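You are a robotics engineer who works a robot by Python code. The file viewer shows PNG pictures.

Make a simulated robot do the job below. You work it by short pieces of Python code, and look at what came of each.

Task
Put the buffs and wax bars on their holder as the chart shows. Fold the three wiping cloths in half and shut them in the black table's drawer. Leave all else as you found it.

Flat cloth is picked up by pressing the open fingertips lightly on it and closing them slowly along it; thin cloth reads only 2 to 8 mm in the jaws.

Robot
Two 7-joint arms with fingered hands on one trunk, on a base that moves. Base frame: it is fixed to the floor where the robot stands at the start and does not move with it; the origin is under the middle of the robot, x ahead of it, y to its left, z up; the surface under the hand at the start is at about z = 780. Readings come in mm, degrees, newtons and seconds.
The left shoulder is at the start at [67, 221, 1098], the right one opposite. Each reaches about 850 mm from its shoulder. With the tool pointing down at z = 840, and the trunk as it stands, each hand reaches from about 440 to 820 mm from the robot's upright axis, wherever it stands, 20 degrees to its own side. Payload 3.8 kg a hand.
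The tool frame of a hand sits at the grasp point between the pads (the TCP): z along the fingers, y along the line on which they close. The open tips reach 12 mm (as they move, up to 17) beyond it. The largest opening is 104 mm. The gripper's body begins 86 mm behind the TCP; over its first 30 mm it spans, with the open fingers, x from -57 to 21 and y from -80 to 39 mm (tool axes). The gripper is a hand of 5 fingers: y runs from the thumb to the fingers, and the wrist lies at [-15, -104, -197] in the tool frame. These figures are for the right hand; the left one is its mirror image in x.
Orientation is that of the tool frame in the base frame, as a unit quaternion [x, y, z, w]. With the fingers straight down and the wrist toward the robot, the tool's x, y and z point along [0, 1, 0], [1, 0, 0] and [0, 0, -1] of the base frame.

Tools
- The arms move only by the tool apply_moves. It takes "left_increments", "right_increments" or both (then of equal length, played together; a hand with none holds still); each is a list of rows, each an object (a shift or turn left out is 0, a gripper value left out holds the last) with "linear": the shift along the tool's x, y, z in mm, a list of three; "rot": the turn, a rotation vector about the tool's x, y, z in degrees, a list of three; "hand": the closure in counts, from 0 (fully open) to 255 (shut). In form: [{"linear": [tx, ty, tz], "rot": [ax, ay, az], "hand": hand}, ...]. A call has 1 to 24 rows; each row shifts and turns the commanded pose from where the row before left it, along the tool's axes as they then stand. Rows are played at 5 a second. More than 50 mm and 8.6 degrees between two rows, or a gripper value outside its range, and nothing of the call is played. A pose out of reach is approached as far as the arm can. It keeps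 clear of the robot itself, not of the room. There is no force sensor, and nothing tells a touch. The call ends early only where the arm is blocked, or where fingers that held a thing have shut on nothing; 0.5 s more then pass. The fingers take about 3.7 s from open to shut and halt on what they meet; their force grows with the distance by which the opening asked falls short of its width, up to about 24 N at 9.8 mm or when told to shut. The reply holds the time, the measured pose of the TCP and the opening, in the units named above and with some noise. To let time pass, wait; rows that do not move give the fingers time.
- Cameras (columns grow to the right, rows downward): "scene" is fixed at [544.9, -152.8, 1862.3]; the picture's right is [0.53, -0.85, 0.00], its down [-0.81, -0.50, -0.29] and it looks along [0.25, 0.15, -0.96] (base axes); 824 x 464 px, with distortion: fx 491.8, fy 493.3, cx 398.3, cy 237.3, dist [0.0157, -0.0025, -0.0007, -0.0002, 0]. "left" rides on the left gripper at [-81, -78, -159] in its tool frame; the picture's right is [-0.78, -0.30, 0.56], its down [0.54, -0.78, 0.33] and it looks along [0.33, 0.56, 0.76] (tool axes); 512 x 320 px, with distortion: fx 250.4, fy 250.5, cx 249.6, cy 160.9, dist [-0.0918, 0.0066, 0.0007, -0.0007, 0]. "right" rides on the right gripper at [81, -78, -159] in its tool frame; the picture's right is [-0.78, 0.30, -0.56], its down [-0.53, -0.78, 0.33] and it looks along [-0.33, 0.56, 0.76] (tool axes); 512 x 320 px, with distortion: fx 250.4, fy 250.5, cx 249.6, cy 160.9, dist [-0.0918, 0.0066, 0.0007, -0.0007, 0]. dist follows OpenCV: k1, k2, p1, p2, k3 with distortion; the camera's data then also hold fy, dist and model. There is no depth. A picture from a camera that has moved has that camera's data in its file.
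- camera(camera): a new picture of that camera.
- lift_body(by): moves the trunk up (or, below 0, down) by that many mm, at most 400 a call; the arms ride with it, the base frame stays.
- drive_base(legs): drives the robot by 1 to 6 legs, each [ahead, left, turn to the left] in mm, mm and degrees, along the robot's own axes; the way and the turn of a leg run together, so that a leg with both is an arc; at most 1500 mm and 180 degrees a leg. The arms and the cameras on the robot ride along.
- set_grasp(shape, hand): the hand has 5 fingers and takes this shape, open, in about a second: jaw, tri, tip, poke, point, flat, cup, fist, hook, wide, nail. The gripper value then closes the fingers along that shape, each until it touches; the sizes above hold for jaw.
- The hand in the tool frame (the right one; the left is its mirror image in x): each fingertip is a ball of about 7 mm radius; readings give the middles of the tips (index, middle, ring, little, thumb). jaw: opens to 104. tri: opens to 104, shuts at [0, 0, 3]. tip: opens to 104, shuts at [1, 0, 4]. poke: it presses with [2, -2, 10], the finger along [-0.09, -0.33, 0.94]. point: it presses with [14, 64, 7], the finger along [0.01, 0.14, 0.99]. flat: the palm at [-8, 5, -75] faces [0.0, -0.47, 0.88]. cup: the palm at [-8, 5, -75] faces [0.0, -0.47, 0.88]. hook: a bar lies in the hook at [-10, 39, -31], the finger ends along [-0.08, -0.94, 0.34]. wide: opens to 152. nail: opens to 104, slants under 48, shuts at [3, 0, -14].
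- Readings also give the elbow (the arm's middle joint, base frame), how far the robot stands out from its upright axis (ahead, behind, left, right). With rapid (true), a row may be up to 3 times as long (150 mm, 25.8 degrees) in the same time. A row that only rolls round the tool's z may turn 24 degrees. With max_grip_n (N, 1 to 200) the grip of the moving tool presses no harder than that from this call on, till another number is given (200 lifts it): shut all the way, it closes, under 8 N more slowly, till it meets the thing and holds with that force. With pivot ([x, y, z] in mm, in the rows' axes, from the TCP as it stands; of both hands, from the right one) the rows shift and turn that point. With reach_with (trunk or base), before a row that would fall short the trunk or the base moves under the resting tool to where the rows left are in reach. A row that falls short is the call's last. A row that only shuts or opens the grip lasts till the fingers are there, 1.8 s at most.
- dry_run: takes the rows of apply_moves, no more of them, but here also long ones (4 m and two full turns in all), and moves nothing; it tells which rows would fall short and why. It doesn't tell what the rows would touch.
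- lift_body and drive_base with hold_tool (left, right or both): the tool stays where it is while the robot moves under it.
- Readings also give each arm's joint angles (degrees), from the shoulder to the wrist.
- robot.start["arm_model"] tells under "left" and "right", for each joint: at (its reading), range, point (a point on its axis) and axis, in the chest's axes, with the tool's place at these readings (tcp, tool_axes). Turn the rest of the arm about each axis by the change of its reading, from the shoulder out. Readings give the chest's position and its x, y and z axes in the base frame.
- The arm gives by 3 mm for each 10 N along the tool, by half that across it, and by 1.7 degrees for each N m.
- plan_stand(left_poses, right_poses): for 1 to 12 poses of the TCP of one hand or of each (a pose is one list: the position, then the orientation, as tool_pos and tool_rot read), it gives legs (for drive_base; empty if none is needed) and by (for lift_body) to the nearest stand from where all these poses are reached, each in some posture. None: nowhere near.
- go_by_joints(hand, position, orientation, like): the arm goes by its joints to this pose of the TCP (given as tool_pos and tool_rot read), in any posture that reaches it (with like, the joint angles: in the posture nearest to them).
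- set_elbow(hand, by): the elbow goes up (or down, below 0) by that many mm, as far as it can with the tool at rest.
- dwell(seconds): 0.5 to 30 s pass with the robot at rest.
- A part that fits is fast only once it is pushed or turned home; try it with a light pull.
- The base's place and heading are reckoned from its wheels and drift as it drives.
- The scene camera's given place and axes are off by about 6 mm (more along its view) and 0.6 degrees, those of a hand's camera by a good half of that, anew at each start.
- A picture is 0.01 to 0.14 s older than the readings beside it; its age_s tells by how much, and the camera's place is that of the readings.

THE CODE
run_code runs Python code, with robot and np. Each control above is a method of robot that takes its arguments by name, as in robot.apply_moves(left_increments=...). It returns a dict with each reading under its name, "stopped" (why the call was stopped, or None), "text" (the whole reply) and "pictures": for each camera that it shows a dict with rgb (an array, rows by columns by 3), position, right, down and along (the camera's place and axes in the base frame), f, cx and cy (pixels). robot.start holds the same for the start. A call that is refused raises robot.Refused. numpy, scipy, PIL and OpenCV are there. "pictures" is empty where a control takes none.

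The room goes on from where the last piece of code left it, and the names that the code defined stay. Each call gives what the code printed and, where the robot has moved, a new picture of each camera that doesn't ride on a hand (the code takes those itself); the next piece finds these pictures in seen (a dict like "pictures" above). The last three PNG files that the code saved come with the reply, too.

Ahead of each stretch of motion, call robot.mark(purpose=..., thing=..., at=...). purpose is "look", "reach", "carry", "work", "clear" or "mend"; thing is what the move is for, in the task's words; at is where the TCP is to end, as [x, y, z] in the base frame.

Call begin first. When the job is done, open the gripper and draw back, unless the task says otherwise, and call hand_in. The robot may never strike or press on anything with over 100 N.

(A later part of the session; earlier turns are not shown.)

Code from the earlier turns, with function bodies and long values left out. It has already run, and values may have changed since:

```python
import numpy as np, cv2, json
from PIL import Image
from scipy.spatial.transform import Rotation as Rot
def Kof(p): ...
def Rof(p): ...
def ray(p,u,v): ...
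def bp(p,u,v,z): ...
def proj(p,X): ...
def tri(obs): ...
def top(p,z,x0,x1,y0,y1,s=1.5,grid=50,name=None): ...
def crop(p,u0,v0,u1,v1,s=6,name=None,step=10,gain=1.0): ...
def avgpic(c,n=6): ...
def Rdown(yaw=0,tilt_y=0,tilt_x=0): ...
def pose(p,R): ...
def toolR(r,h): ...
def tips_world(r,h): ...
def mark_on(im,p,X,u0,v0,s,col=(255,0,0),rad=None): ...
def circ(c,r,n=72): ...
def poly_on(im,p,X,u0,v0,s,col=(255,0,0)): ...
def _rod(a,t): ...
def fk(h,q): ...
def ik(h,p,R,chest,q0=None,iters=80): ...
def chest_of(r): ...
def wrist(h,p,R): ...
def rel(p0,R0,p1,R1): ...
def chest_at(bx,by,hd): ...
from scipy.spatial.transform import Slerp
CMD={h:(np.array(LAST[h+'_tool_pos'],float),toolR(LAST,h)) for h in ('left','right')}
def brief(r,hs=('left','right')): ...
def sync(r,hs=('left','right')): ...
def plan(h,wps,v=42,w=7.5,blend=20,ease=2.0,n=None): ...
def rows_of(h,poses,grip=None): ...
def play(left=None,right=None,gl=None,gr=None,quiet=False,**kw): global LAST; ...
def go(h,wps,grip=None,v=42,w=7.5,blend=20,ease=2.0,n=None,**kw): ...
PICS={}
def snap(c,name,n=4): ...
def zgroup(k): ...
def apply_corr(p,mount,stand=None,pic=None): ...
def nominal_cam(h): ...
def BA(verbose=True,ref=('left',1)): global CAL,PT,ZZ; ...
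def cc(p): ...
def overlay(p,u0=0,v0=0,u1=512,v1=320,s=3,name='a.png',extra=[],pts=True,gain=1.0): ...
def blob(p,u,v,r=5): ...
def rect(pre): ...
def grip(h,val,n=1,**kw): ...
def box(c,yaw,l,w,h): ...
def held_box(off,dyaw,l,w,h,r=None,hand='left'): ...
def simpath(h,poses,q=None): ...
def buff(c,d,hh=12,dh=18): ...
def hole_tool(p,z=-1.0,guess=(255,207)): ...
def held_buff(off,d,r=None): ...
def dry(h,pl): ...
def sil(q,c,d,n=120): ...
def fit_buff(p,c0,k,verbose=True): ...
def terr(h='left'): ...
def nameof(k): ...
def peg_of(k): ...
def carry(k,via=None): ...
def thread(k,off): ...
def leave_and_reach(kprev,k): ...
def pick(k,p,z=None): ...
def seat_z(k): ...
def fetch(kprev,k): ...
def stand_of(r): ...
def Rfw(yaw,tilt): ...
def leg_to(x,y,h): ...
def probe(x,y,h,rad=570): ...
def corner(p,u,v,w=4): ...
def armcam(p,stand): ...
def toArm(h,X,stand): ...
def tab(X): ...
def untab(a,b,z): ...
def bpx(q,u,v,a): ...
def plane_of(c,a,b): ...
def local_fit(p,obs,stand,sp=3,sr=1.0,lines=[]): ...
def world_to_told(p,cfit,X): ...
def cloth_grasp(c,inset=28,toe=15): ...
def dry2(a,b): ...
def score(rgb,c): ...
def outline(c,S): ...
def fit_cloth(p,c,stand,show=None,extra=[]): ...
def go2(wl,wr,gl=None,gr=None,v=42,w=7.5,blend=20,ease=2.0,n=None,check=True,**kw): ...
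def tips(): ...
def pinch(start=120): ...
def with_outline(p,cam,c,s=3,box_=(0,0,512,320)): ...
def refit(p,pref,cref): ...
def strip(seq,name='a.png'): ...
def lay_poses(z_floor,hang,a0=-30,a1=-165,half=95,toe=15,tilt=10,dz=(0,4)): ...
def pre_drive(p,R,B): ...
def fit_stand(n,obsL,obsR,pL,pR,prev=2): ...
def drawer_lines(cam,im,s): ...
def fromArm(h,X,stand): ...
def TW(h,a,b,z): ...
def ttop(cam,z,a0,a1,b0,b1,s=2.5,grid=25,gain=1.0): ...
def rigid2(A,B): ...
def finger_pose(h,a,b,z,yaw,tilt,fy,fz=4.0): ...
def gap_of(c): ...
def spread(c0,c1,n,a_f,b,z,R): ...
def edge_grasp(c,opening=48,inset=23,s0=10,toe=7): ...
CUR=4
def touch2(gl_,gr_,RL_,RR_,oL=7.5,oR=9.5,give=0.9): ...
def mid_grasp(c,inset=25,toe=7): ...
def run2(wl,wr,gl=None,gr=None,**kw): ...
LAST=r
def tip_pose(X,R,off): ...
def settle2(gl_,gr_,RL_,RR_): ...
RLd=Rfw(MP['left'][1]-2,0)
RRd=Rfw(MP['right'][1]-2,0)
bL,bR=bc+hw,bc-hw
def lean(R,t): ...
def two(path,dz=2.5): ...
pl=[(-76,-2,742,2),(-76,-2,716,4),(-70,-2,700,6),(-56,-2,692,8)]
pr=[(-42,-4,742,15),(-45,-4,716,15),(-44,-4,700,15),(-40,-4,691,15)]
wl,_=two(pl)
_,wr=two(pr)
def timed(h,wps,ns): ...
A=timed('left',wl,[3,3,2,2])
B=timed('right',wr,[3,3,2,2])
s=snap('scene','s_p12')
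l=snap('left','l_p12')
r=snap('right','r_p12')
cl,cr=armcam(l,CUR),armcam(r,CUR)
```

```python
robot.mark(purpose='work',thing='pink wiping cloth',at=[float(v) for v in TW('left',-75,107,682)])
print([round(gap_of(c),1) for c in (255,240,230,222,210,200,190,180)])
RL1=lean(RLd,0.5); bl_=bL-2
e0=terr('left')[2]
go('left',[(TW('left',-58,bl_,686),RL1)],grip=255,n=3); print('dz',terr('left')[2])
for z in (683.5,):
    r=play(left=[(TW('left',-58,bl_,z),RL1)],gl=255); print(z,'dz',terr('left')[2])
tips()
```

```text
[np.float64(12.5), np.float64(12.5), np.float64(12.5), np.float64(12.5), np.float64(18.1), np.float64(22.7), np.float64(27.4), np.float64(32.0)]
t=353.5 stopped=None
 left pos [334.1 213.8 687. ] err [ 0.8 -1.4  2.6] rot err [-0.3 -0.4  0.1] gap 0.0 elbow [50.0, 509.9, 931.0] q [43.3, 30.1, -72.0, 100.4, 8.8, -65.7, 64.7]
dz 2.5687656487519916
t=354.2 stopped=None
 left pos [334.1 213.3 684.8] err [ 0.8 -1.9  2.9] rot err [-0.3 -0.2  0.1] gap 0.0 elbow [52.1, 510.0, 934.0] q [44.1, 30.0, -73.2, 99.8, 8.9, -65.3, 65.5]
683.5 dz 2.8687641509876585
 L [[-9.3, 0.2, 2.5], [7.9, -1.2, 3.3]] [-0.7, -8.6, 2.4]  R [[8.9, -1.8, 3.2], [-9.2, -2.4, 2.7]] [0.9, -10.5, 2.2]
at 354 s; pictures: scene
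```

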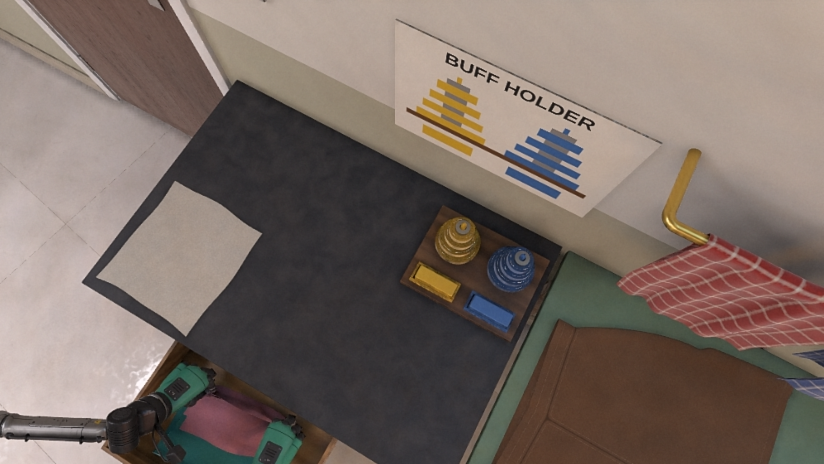

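```python
for z in (679.0,676.5,675.0):
    r=play(left=[(TW('left',-58,bl_,z),RL1)],gl=255,quiet=True); d=terr('left')[2]; print(z,'dz',round(d,2),'meas TWz',round(LAST['left_tool_pos'][2]+1.7,1))
    if d>3.9: break
zc=z; tips()
l=snap('left','l_p13'); crop(l,200,120,420,320,5,'a.png',step=20);
```

```text
679.0 dz 4.47 meas TWz 683.6
 L [[-9.3, 0.2, 2.5], [7.9, -1.2, 3.3]] [-0.7, -8.6, 2.4]  R [[8.9, -1.8, 3.2], [-9.2, -2.4, 2.7]] [0.9, -10.5, 2.2]
at 355 s; pictures: scene, a.png
```

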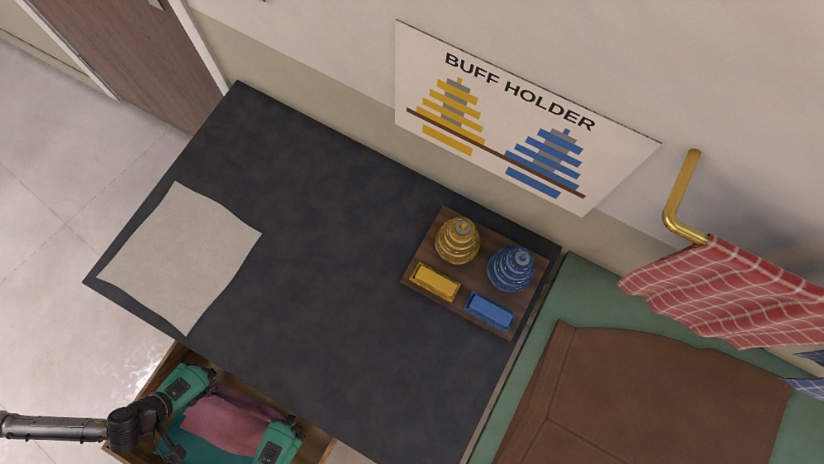

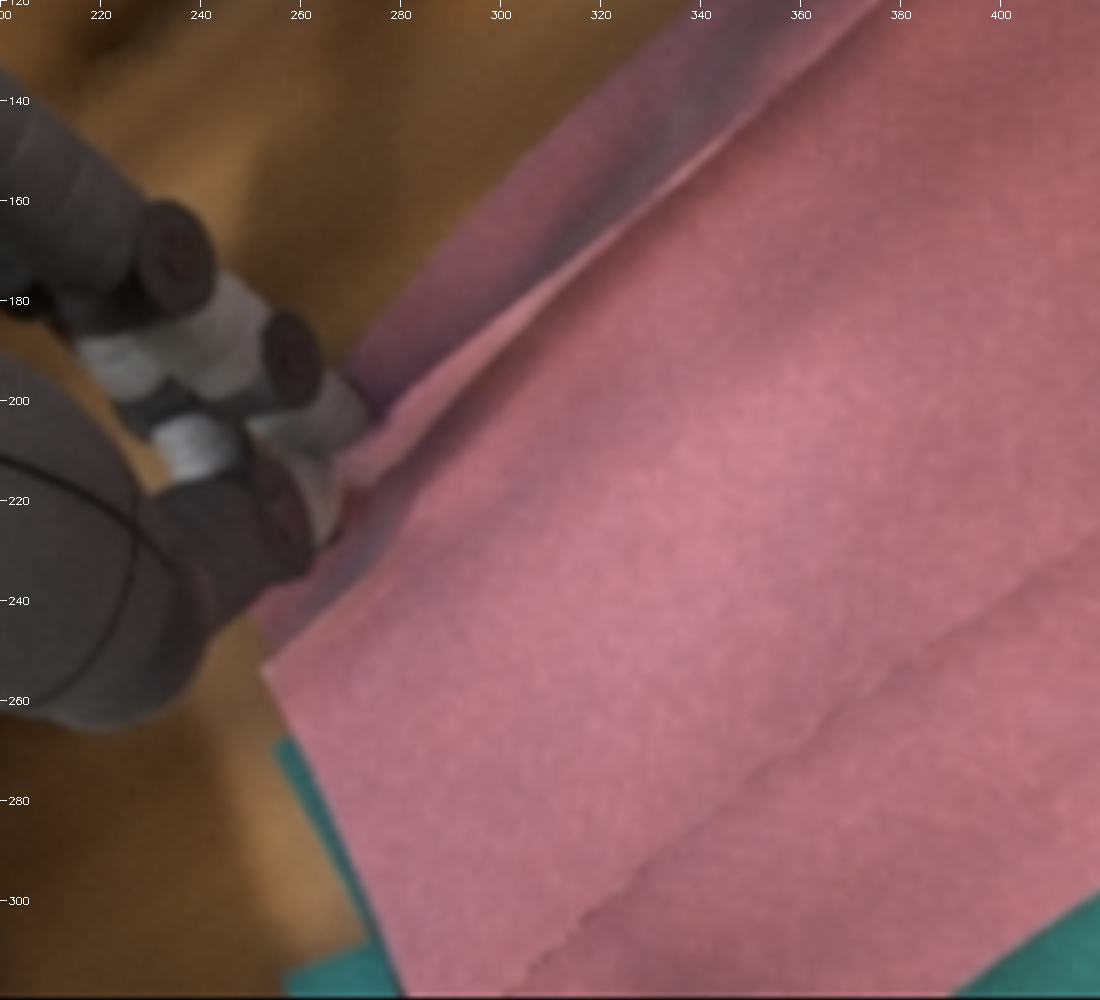

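```python
robot.mark(purpose='clear',thing='pink wiping cloth',at=[float(v) for v in TW('left',-82,107,706)])
A=timed('left',[(TW('left',-60,bl_,685),RL1),(TW('left',-66,bl_,697),RL1),(TW('left',-82,bl_,706),RL1)],[2,2,4])
B=timed('right',[(TW('right',-42,bR-7,694),lean(RRd,15)),(TW('right',-50,bR-7,704),lean(RRd,13)),(TW('right',-78,bR-7,716),lean(RRd,3))],[2,2,4])
if dry2(A,B):
    r=play(left=A,right=B,gl=[225,210,198,186,175,165,160,160],gr=[225,210,205,200,190,180,170,160])
s=snap('scene','s_p14'); l=snap('left','l_p14'); r=snap('right','r_p14')
cl,cr=armcam(l,CUR),armcam(r,CUR)
Image.fromarray(ttop(cc(s),680,-260,-10,-150,200,s=3.5,gain=1.7)).save('a.png')
Image.fromarray(np.hstack([crop(l,200,0,512,320,2,step=40),crop(r,0,0,312,320,2,step=40)])).save('b.png')
Image.fromarray(np.hstack([ttop(cl,680,-210,10,-150,200,s=2.2,gain=1.2),ttop(cr,680,-210,10,-150,200,s=2.2,gain=1.2)])).save('c.png')
```

```text
t=356.9 stopped=None
 left pos [309.7 215.2 704.9] err [0.4 1.2 0.4] rot err [ 0.  -0.1  0.1] gap 37.7 elbow [43.1, 523.0, 936.0] q [42.7, 32.9, -72.6, 107.5, 8.5, -70.1, 66.2]
 right pos [326.    7.4 717.3] err [-0.4 -0.3  0.1] rot err [ 0.1 -0.2  0.1] gap 35.1 elbow [-44.1, -230.2, 904.0] q [4.8, 37.4, -26.2, 118.1, 8.7, -61.5, 36.1]
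at 357 s; pictures: scene, a.png, b.png, c.png
```

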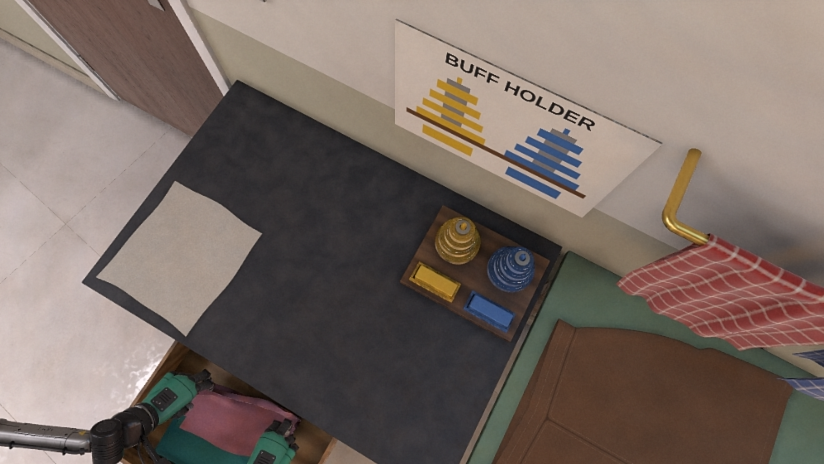

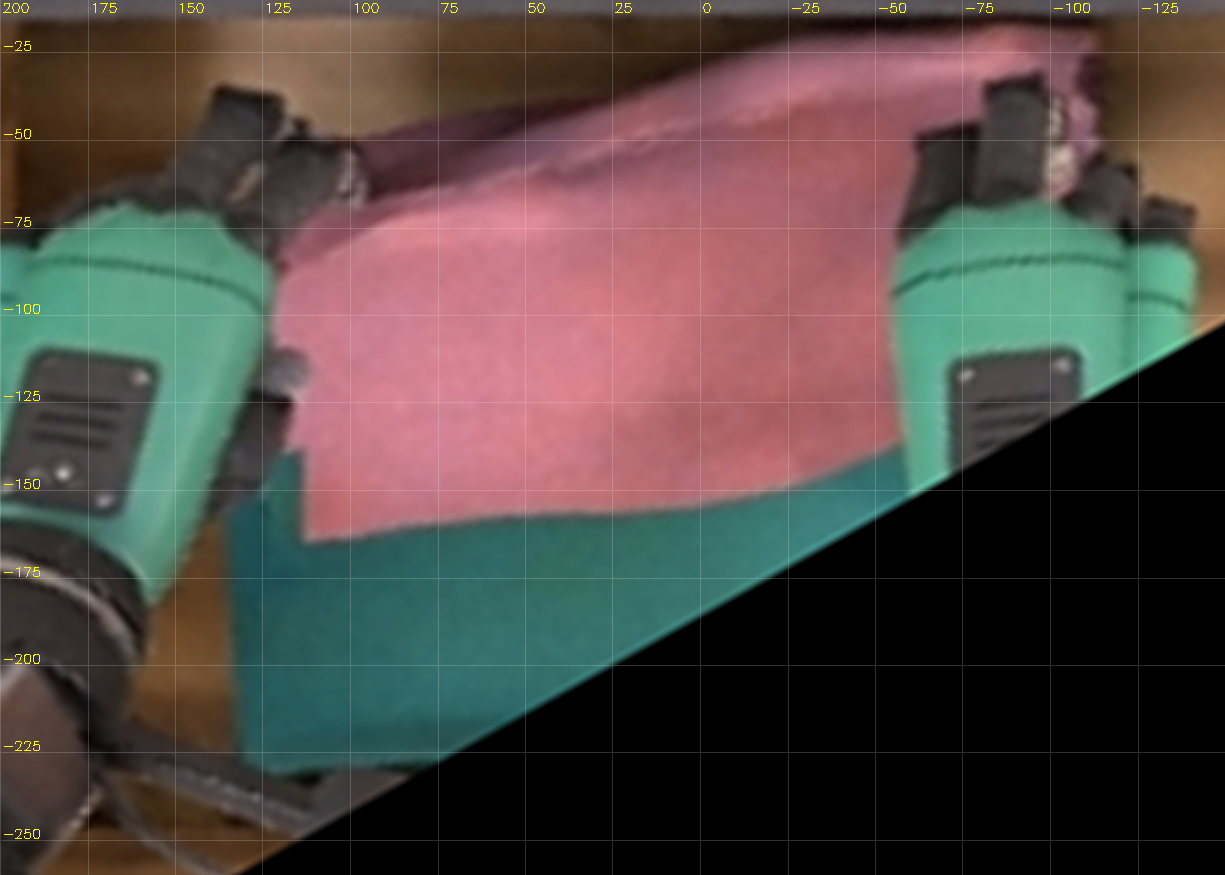

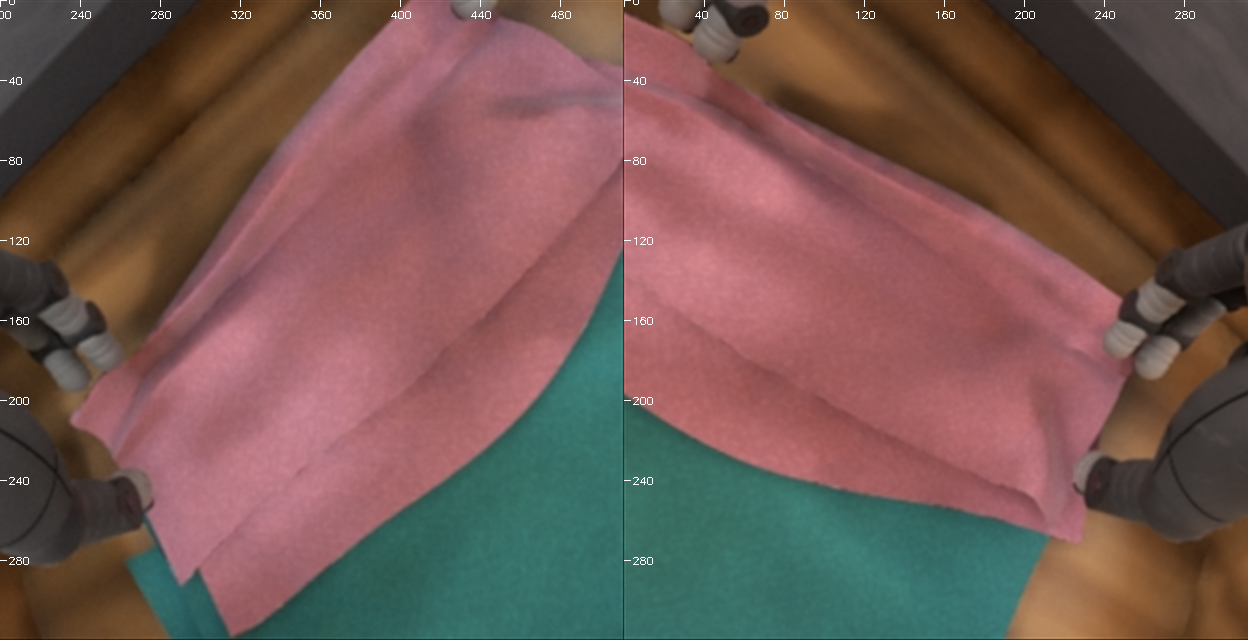

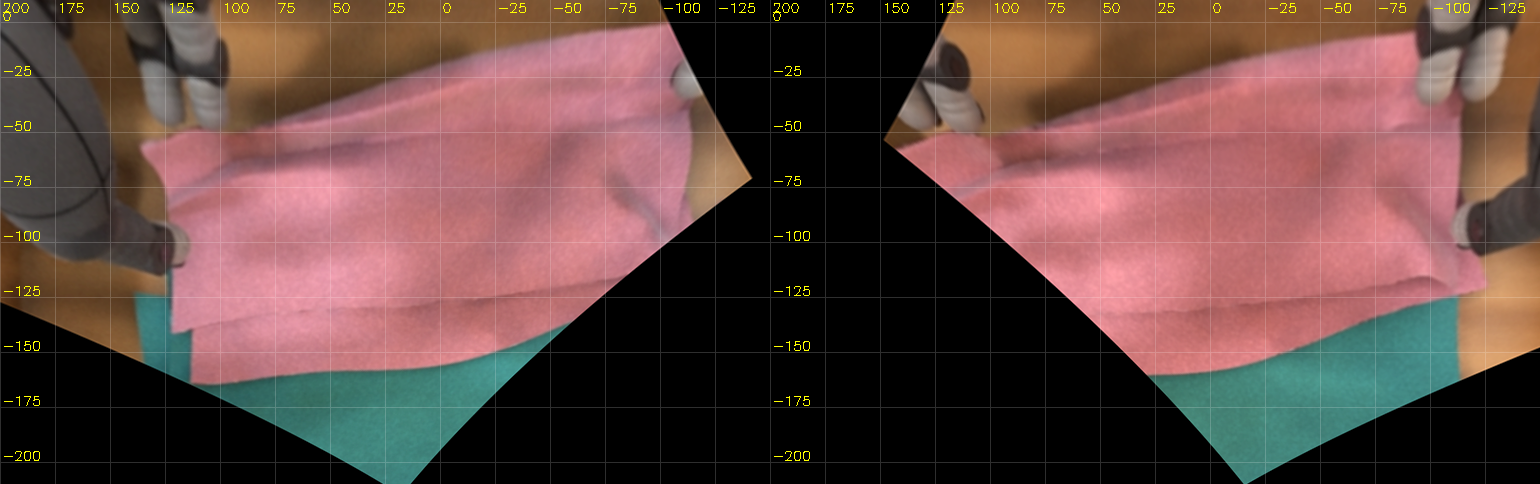

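```python
robot.mark(purpose='work',thing='pink wiping cloth',at=[float(v) for v in TW('left',-92,104,682)])
b_=bL-6; af=-53; g0=LAST['left_finger_gap']; a0=af-(g0+14)/2
r=go('left',[(TW('left',a0,b_,690),RL1)],grip=160,n=3,quiet=True); e0=terr('left')[2]; print('base',e0,LAST['left_finger_gap'])
for z in (682,679.5,677.5,676):
    r=play(left=[(TW('left',a0,b_,z),RL1)],gl=160,quiet=True); d=terr('left')[2]; print(z,'dz',round(d,2),'meas TWz',round(LAST['left_tool_pos'][2]+1.7,1),'rot',np.round(np.degrees((toolR(LAST,'left')*CMD['left'][1].inv()).as_rotvec()),2))
    if d>e0+1.6: break
zc=z; tips()
l=snap('left','l_p15'); r=snap('right','r_p15'); Image.fromarray(np.hstack([crop(l,200,80,440,320,3,step=40),crop(r,0,0,240,240,3,step=40)])).save('a.png')
```

```text
base 0.645560732204217 37.7
682 dz 0.05 meas TWz 682.2 rot [-0.1  0.   0.1]
679.5 dz 0.85 meas TWz 680.5 rot [-0.1 -0.1  0.1]
677.5 dz 2.45 meas TWz 680.1 rot [-0.1  0.   0.1]
 L [[-8.3, 26.7, 4.2], [8.6, 25.7, 4.4]] [1.2, -27.9, 2.6]  R [[9.2, 26.7, 3.6], [-9.1, 27.0, 3.5]] [-1.2, -26.9, 2.2]
at 360 s; pictures: scene, a.png
```

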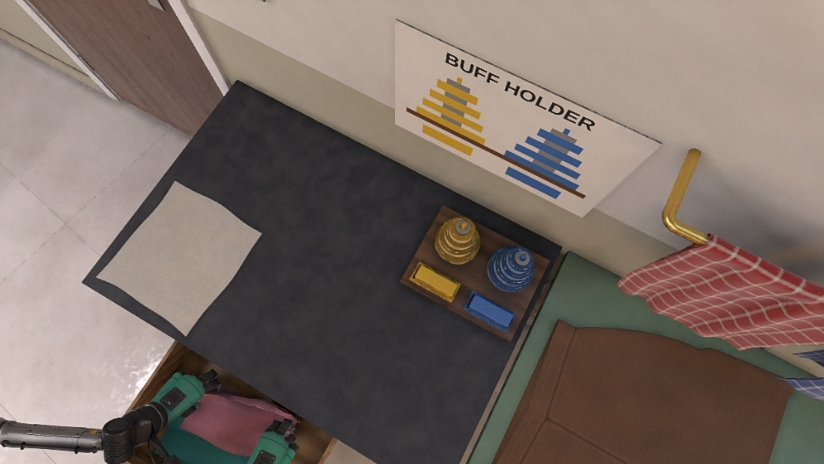

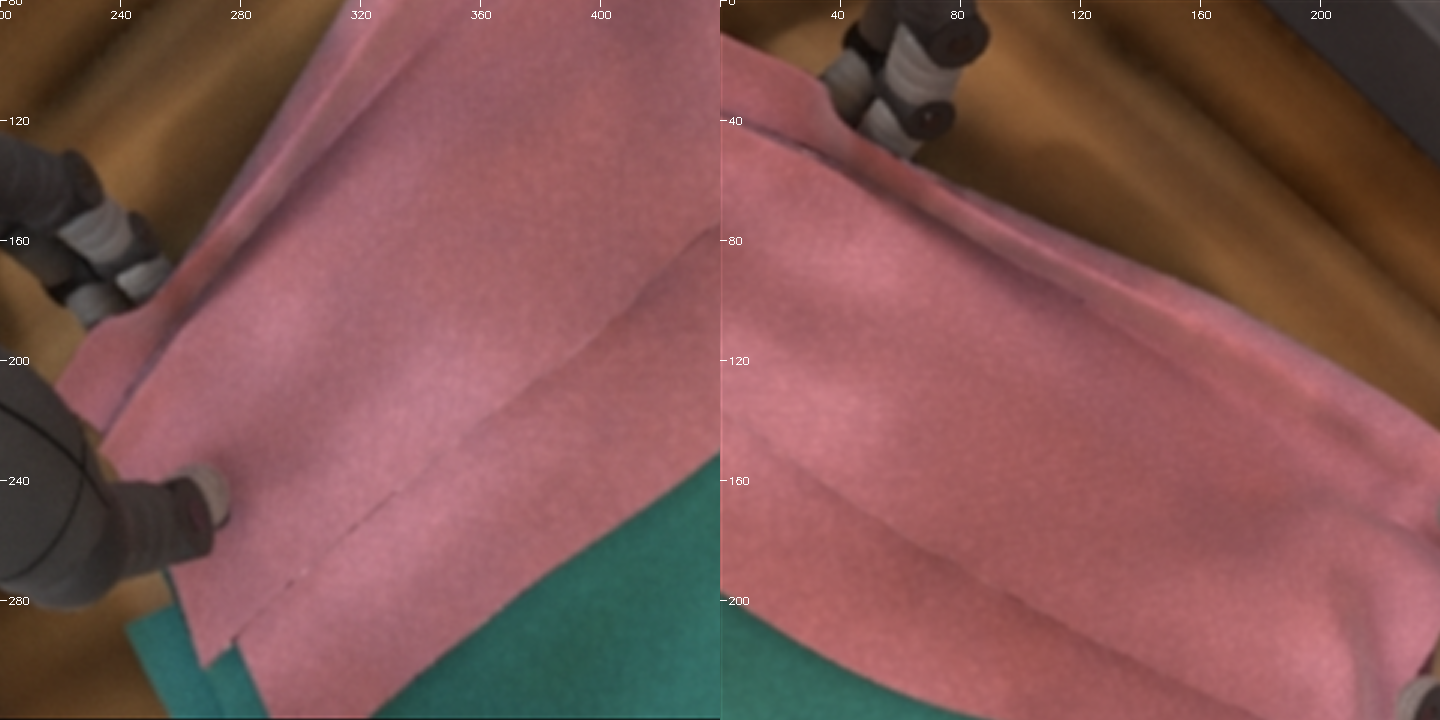

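```python
r=spread(160,102,6,af,b_,677.8,RL1); tips()
s=snap('scene','s_p16'); l=snap('left','l_p16'); r=snap('right','r_p16')
cl,cr=armcam(l,CUR),armcam(r,CUR)
Image.fromarray(ttop(cc(s),680,-260,-10,-150,200,s=3.5,gain=1.7)).save('a.png')
Image.fromarray(np.hstack([crop(l,200,0,512,320,2,step=40),crop(r,0,0,312,320,2,step=40)])).save('b.png')
Image.fromarray(np.hstack([ttop(cl,680,-210,10,-150,200,s=2.2,gain=1.2),ttop(cr,680,-210,10,-150,200,s=2.2,gain=1.2)])).save('c.png')
```

```text
t=361.3 stopped=None
 left pos [301.5 210.6 677.7] err [1.1 1.  1.4] rot err [-0.   0.   0.1] gap 64.3 elbow [35.1, 516.0, 925.9] q [40.2, 31.5, -73.6, 104.4, 5.2, -67.5, 67.5]
 L [[-8.6, 38.1, 4.6], [7.5, 37.6, 3.4]] [-0.3, -42.8, 4.0]  R [[9.2, 26.7, 3.6], [-9.1, 27.0, 3.5]] [-1.2, -26.9, 2.2]
at 361 s; pictures: scene, a.png, b.png, c.png
```

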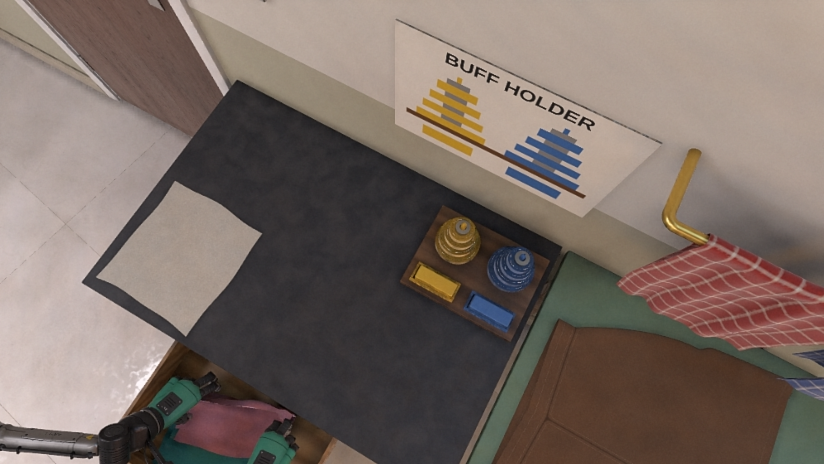

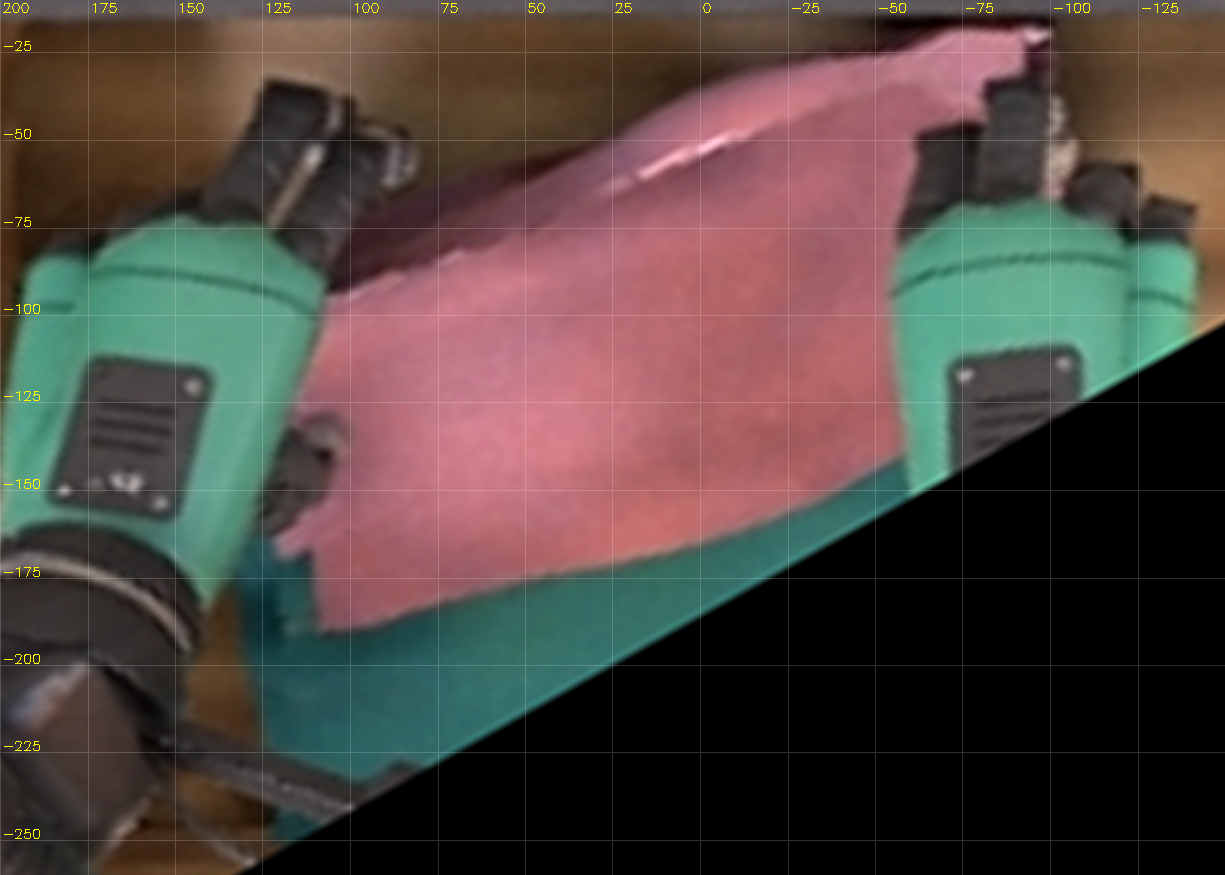

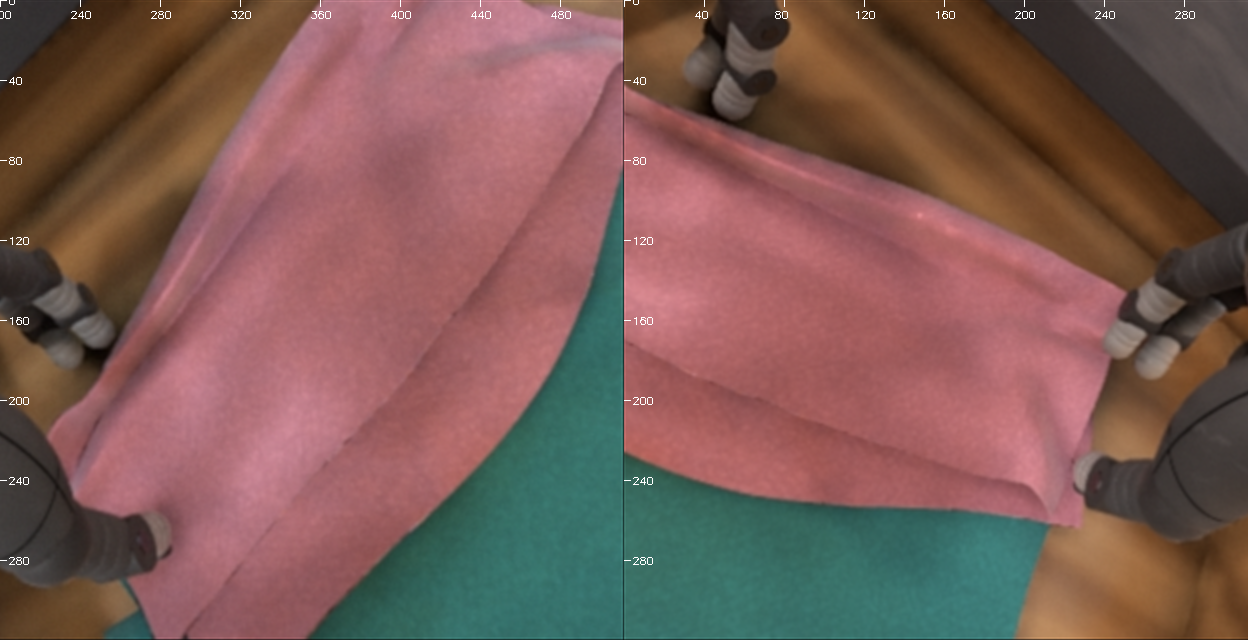

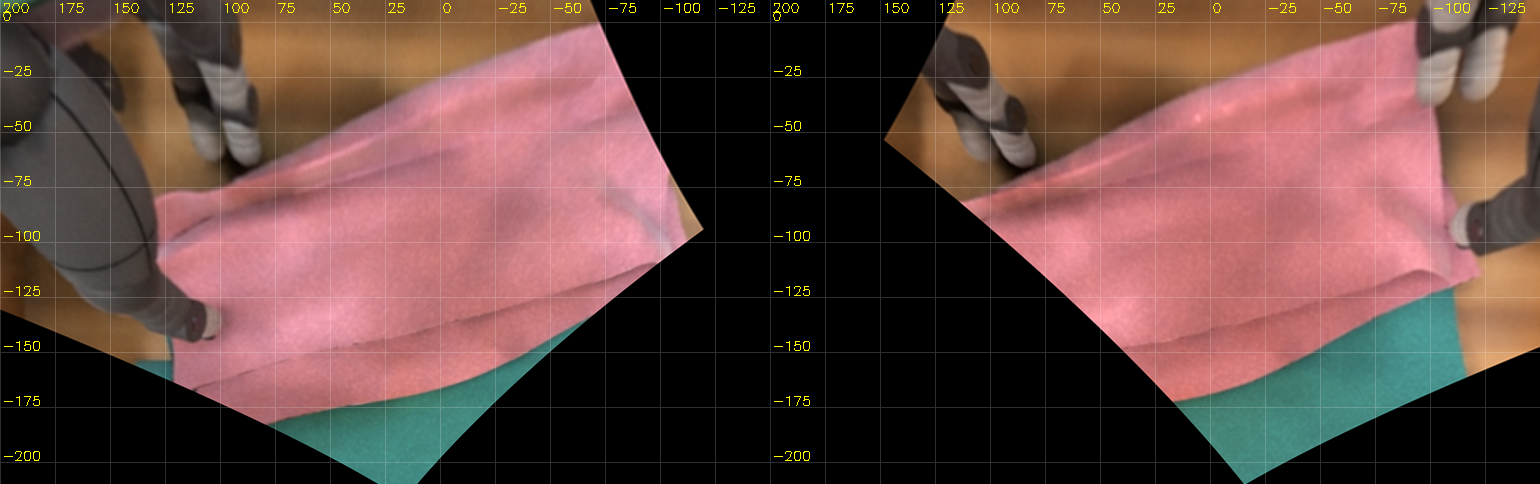

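```python
robot.mark(purpose='mend',thing='wiping cloths in the drawer',at=[float(v) for v in TW('left',-75,103,678)])
cs=np.linspace(102,128,6)[1:]; A=[(TW('left',a,b_,677.8),RL1) for a in np.linspace(-91.5,-75,6)[1:]]
r=play(left=A,gl=list(cs)); tips()
robot.mark(purpose='clear',thing='pink wiping cloth',at=[float(v) for v in TW('left',-100,120,800)])
wl=[(TW('left',-77,b_,705),RL1),(TW('left',-110,b_+25,800),lean(RLd,0))]
wr=[(TW('right',-82,bR-7,735),lean(RRd,0)),(TW('right',-110,bR+12,805),lean(RRd,0))]
r=go2(wl,wr,gl=128,gr=128,v=28,ease=2)
s=snap('scene','s_p17'); l=snap('left','l_p17'); r=snap('right','r_p17')
cl,cr=armcam(l,CUR),armcam(r,CUR)
Image.fromarray(ttop(cc(s),680,-260,-10,-150,200,s=3.5,gain=1.7)).save('a.png')
Image.fromarray(np.hstack([crop(l,200,0,512,320,2,step=40),crop(r,0,0,312,320,2,step=40)])).save('b.png')
Image.fromarray(np.hstack([ttop(cl,680,-270,10,-150,200,s=2.2,gain=1.2),ttop(cr,680,-270,10,-150,200,s=2.2,gain=1.2)])).save('c.png')
```

```text
t=362.8 stopped=None
 left pos [316.7 210.8 678.3] err [0.2 0.5 2. ] rot err [-0.1  0.1  0.1] gap 47.9 elbow [44.9, 512.0, 928.9] q [42.5, 30.6, -74.0, 101.8, 7.2, -66.5, 66.8]
 L [[-9.0, 29.2, 3.5], [9.5, 30.7, 3.3]] [0.6, -31.1, 3.5]  R [[9.2, 26.7, 3.6], [-9.1, 27.0, 3.5]] [-1.2, -26.9, 2.2]
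t=364.9 stopped=None
 left pos [280.8 234.9 798.8] err [0.4 1.3 0.3] rot err [0.  0.  0.1] gap 52.5 elbow [42.0, 556.0, 962.0] q [46.1, 40.3, -67.2, 125.5, 17.3, -83.0, 64.5]
 right pos [293.3  24.7 805. ] err [ 0.1 -0.2 -1.1] rot err [ 0.1 -0.2  0.1] gap 51.0 elbow [-29.1, -234.1, 909.1] q [8.2, 38.4, -23.9, 133.2, 14.5, -80.8, 36.8]
at 365 s; pictures: scene, a.png, b.png, c.png
```

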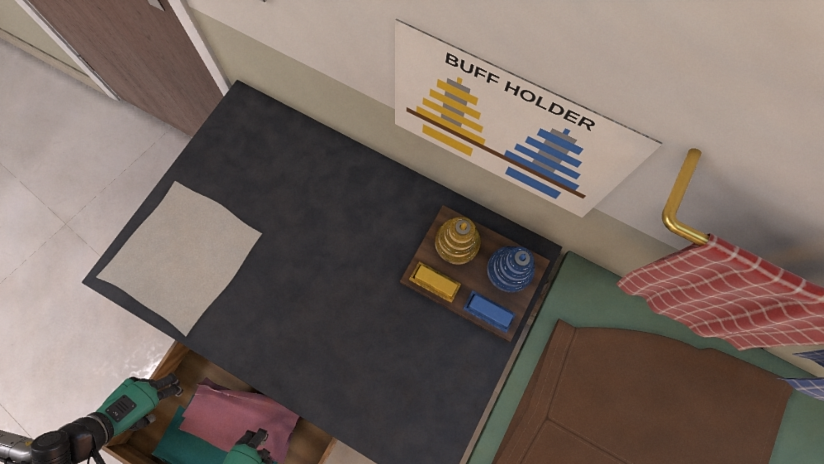

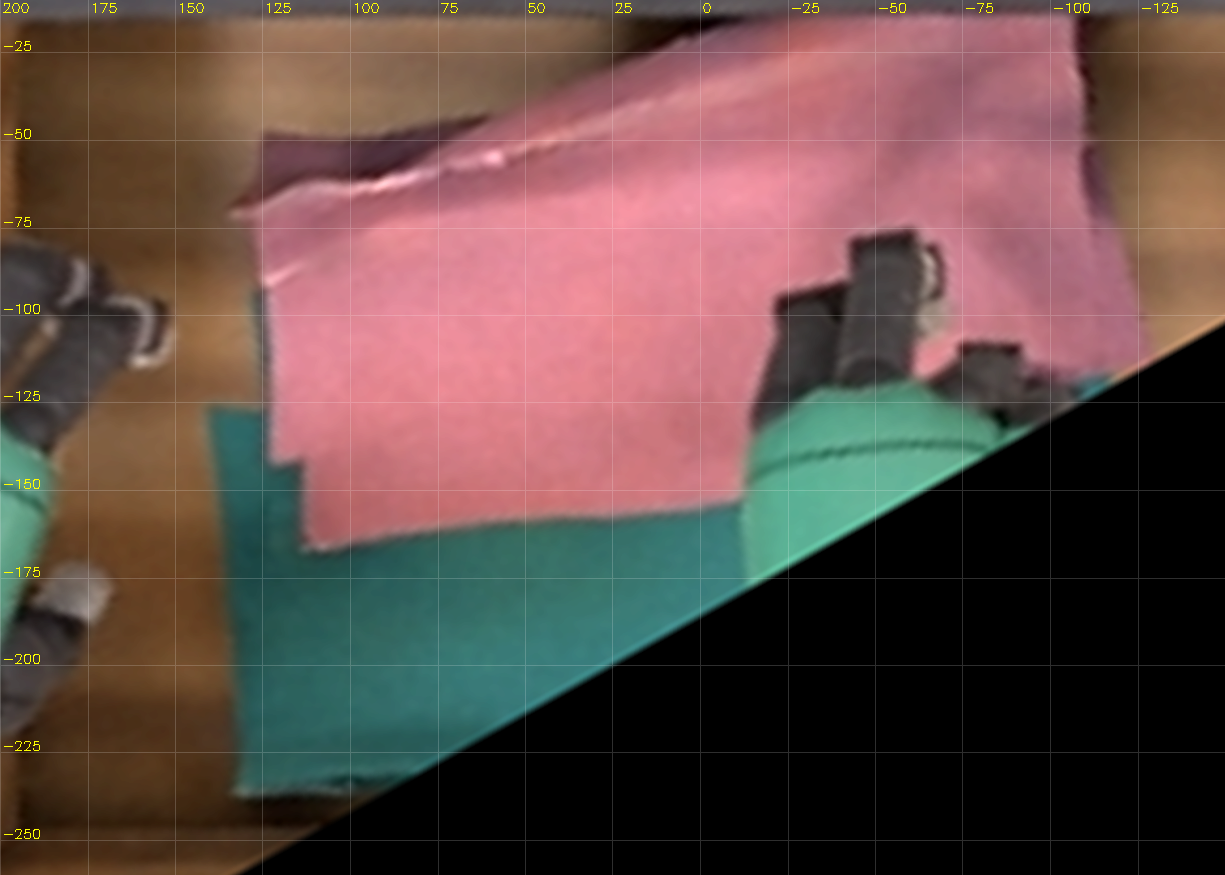

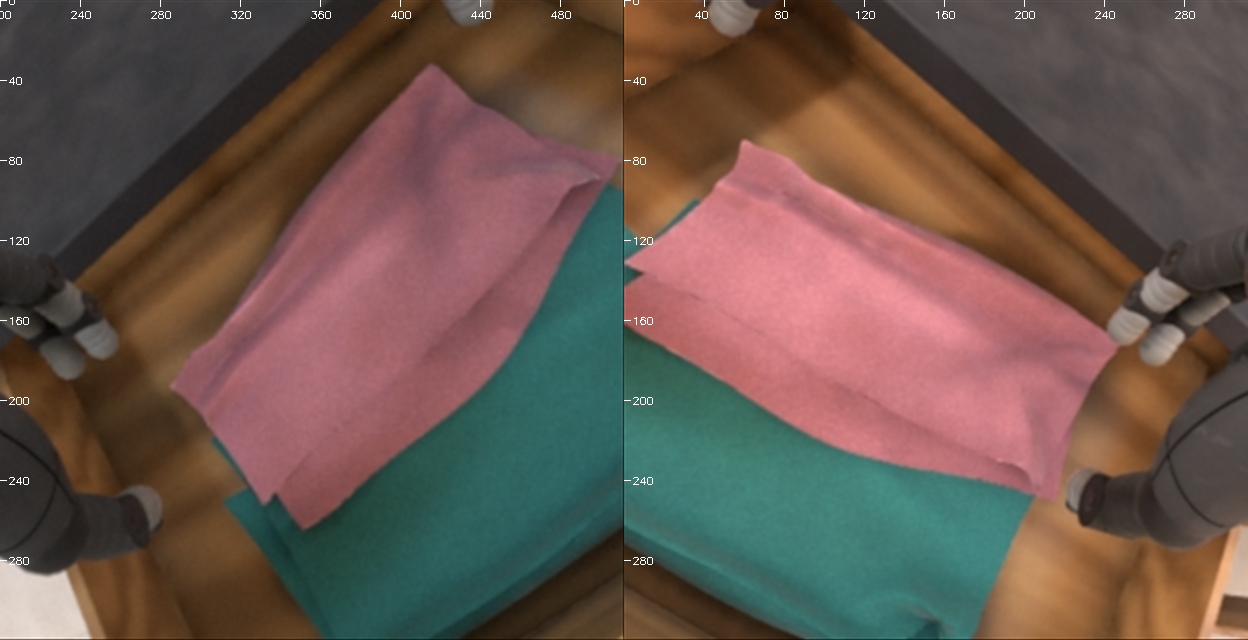

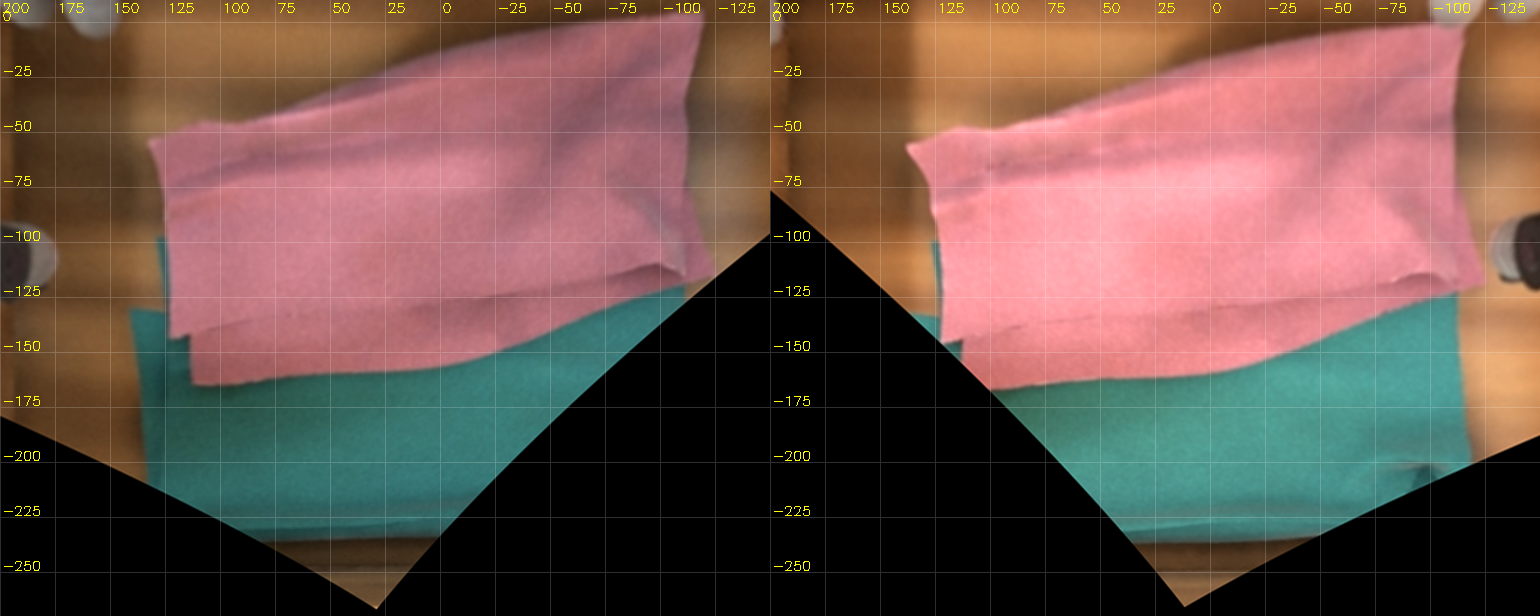

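```python
Gw,yaw_w=mid_grasp('w',inset=23); print({h:(np.round(tab(v[0]),1),round(v[1],1)) for h,v in Gw.items()},yaw_w)
print(np.round(tab([*LAST['robot x, y, heading'][:2],0])))
am=robot.start['arm_model']; print(am['left'] if len(str(am['left']))<1500 else str(am['left'])[:1500])
Image.fromarray(ttop(cc(PICS['s_p17']),781,-20,330,130,470,s=3,gain=1.0)).save('a.png')
```

```text
left side 121.3 near -131.6 far 136.3
right side -130.5 near -135.4 far 134.1
{'left': (array([159.9, 396.8, 780.7]), -5.3), 'right': (array([151.9, 191.1, 780.7]), 8.7)} 1.7496941061481541
[-532.   67.    0.]
{'at': [30.58, 36.06, 3.58, 121.46, 35.82, -100.27, 15.8], 'range': [[-66.0, 170.0], [-23.0, 147.0], [-147.0, 147.0], [2.0, 144.0], [-164.0, 164.0], [-115.0, 115.0], [-172.0, 172.0]], 'point': [[39.7, 152.0, 0.2], [39.7, 221.1, 0.2], [75.7, 272.6, -60.7], [184.7, 394.4, -187.0], [260.7, 382.4, -109.8], [372.7, 323.4, 73.9], [413.6, 323.7, 37.1]], 'axis': [[0.0, -1.0, 0.0], [0.8608, 0.0, 0.509], [-0.4115, -0.5886, 0.6958], [0.3528, -0.8068, -0.4739], [-0.502, 0.2642, -0.8235], [-0.176, -0.9635, -0.2018], [-0.7436, -0.0042, 0.6686]], 'slides': [False, False, False, False, False, False, False], 'tcp': [513.1, 309.2, -99.7], 'tool_axes': [[-0.0063, 1.0, -0.0008], [0.9815, 0.0063, 0.1915], [0.1915, 0.0004, -0.9815]]}
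at 365 s; pictures: a.png
```

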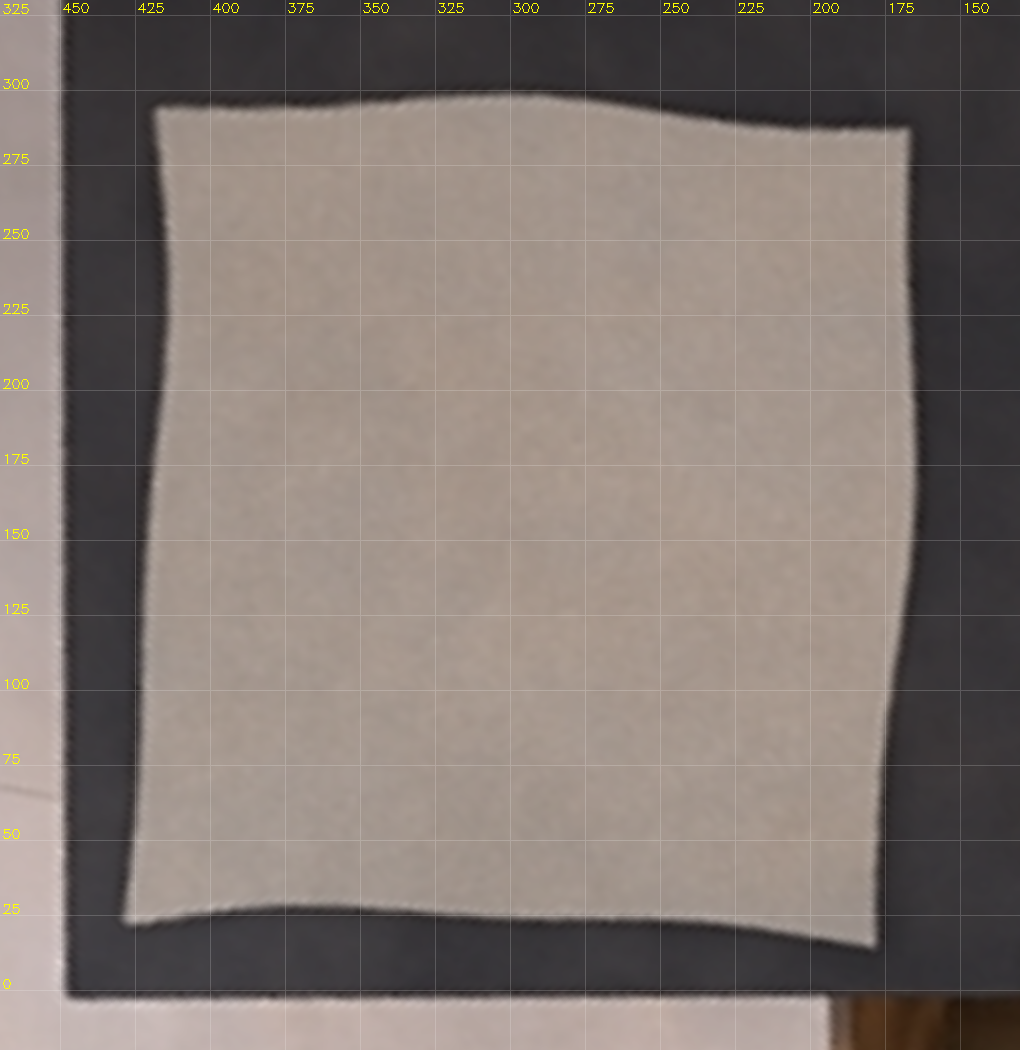

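```python
def chest_at(B,dz=0):
    cp,cR=chest_of(LAST); x0,y0,h0=LAST['robot x, y, heading']; Rz=Rot.from_euler('z',B[2]-h0,degrees=True)
    return Rz.apply(cp-[x0,y0,0])+[B[0],B[1],dz],Rz.as_matrix()@cR
def test_stand(B,dz=0):
    ch=chest_at(B,dz); out=[]
    for h in ('left','right'):
        q=np.array(LAST[h+'_joint angles']); Rp=Rfw(Gw[h][1],0); Rd=RLd if h=='left' else RRd; bb=120 if h=='left' else -86
        P=[(Gw[h][0]+[0,0,8],Rp),(Gw[h][0]+[0,0,160],Rp),(untab(-30,bb,900),Rd),(untab(-30,bb,810),Rd),(untab(-197,bb,708),lean(Rd,-15))]
        row=[]
        for p,R in P:
            q,e,el=ik(h,p,R,ch,q); sh=ch[0]+ch[1]@np.array([39.7,221.1*(1 if h=='left' else -1),0]); w=p+R.apply([15 if h=='left' else -15,-104,-197])
            row.append((int(np.linalg.norm(w-sh)),int(e),int(q[3]),int(q[5])))
        out.append(row)
    return out
for b in (140,170,200,230):
    X=untab(-532,b,0); print(b); [print('  ',o) for o in test_stand((X[0],X[1],4.3))]
```

```text
140
   [(567, 0, 59, -50), (545, 0, 69, -67), (415, 0, 107, -90), (434, 0, 102, -80), (390, 0, 113, -84)]
   [(598, 0, 43, -60), (577, 0, 55, -80), (347, 0, 123, -91), (370, 0, 118, -77), (320, 0, 129, -73)]
170
   [(565, 0, 60, -51), (542, 0, 70, -68), (431, 0, 103, -91), (450, 0, 98, -81), (407, 0, 109, -85)]
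   [(587, 0, 50, -62), (565, 0, 60, -81), (351, 0, 122, -89), (374, 0, 117, -75), (324, 0, 128, -72)]
200
   [(564, 0, 61, -52), (541, 0, 70, -69), (449, 0, 98, -91), (467, 0, 93, -82), (426, 0, 104, -86)]
   [(577, 0, 55, -63), (554, 0, 65, -82), (358, 0, 121, -87), (380, 0, 115, -73), (332, 0, 126, -70)]
230
   [(565, 0, 60, -53), (542, 0, 70, -70), (468, 0, 93, -92), (486, 0, 88, -82), (446, 0, 99, -87)]
   [(568, 0, 59, -64), (545, 0, 68, -83), (367, 0, 118, -85), (389, 0, 113, -72), (341, 0, 124, -69)]
at 365 s; pictures: none, as the robot has not moved
```

```python
robot.mark(purpose='reach',thing='white wiping cloth',at=[float(v) for v in Gw['left'][0]+[0,0,8]])
X=untab(-532,205,0); leg=leg_to(X[0],X[1],4.3); print(leg)
r=robot.drive_base(legs=[leg]); LAST=r; sync(r); print(r['stopped'],r['robot x, y, heading'])
RLw=Rfw(Gw['left'][1]+0.7,0.4); RRw=Rfw(Gw['right'][1],0.4)
HL=toArm('left',Gw['left'][0],CUR); HR=toArm('right',Gw['right'][0],CUR)
wl=[(TW('left',-40,310,850),RLw),(HL+[-25,0,70],RLw),(HL+[0,0,45],RLw)]
wr=[(TW('right',-48,104,853),RRw),(HR+[-25,0,73],RRw),(HR+[0,0,48],RRw)]
r=go2(wl,wr,gl=76,gr=76,v=36)
s=snap('scene','s_w0'); l=snap('left','l_w0'); r=snap('right','r_w0')
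cfl=fit_cloth(l,'w',CUR,'a.png'); cfr=fit_cloth(r,'w',CUR,'b.png'); tips()
for h,p,c in (('left',l,cfl),('right',r,cfr)): print(h,'told',np.round(world_to_told(p,c,Gw[h][0]),1),'by stand',np.round(toArm(h,Gw[h][0],CUR),1))
Image.fromarray(ttop(cc(s),781,-120,330,100,500,s=2.2,gain=1.2)).save('c.png')
```

```text
[2.3205225374001355, 138.37227892751946, 0.0]
None [-147.3, 293.8, 4.4]
t=369.6 stopped=None
 left pos [536.3 514.3 824.3] err [-0.3 -1.   0.5] rot err [ 0.3 -0.  -0.2] gap 73.2 elbow [120.9, 646.0, 1018.0] q [67.0, 26.8, -55.9, 64.3, 43.6, -58.2, 22.4]
 right pos [540.8 309.5 831. ] err [ 0.6 -1.3  0.4] rot err [ 0.1  0.1 -0.2] gap 74.1 elbow [171.0, 89.9, 988.1] q [61.7, 5.2, -42.8, 60.7, 18.0, -68.6, 31.4]
 fit left [-1.1 -0.7 -1.1  0.1  0.1 -0.2] n 62 med 0.1
 fit right [-0.3  1.   0.3  0.   0.1  0.1] n 71 med 0.13
 L [[-8.6, 42.8, 3.6], [8.1, 43.8, 3.9]] [-0.1, -44.1, 3.1]  R [[8.9, 42.9, 3.8], [-8.5, 43.7, 4.9]] [0.3, -43.8, 3.2]
left told [537.8 516.1 780.1] by stand [536.6 515.3 778.8]
right told [540.8 309.6 782.5] by stand [540.2 310.8 782.6]
at 370 s; pictures: scene, a.png, b.png, c.png
```

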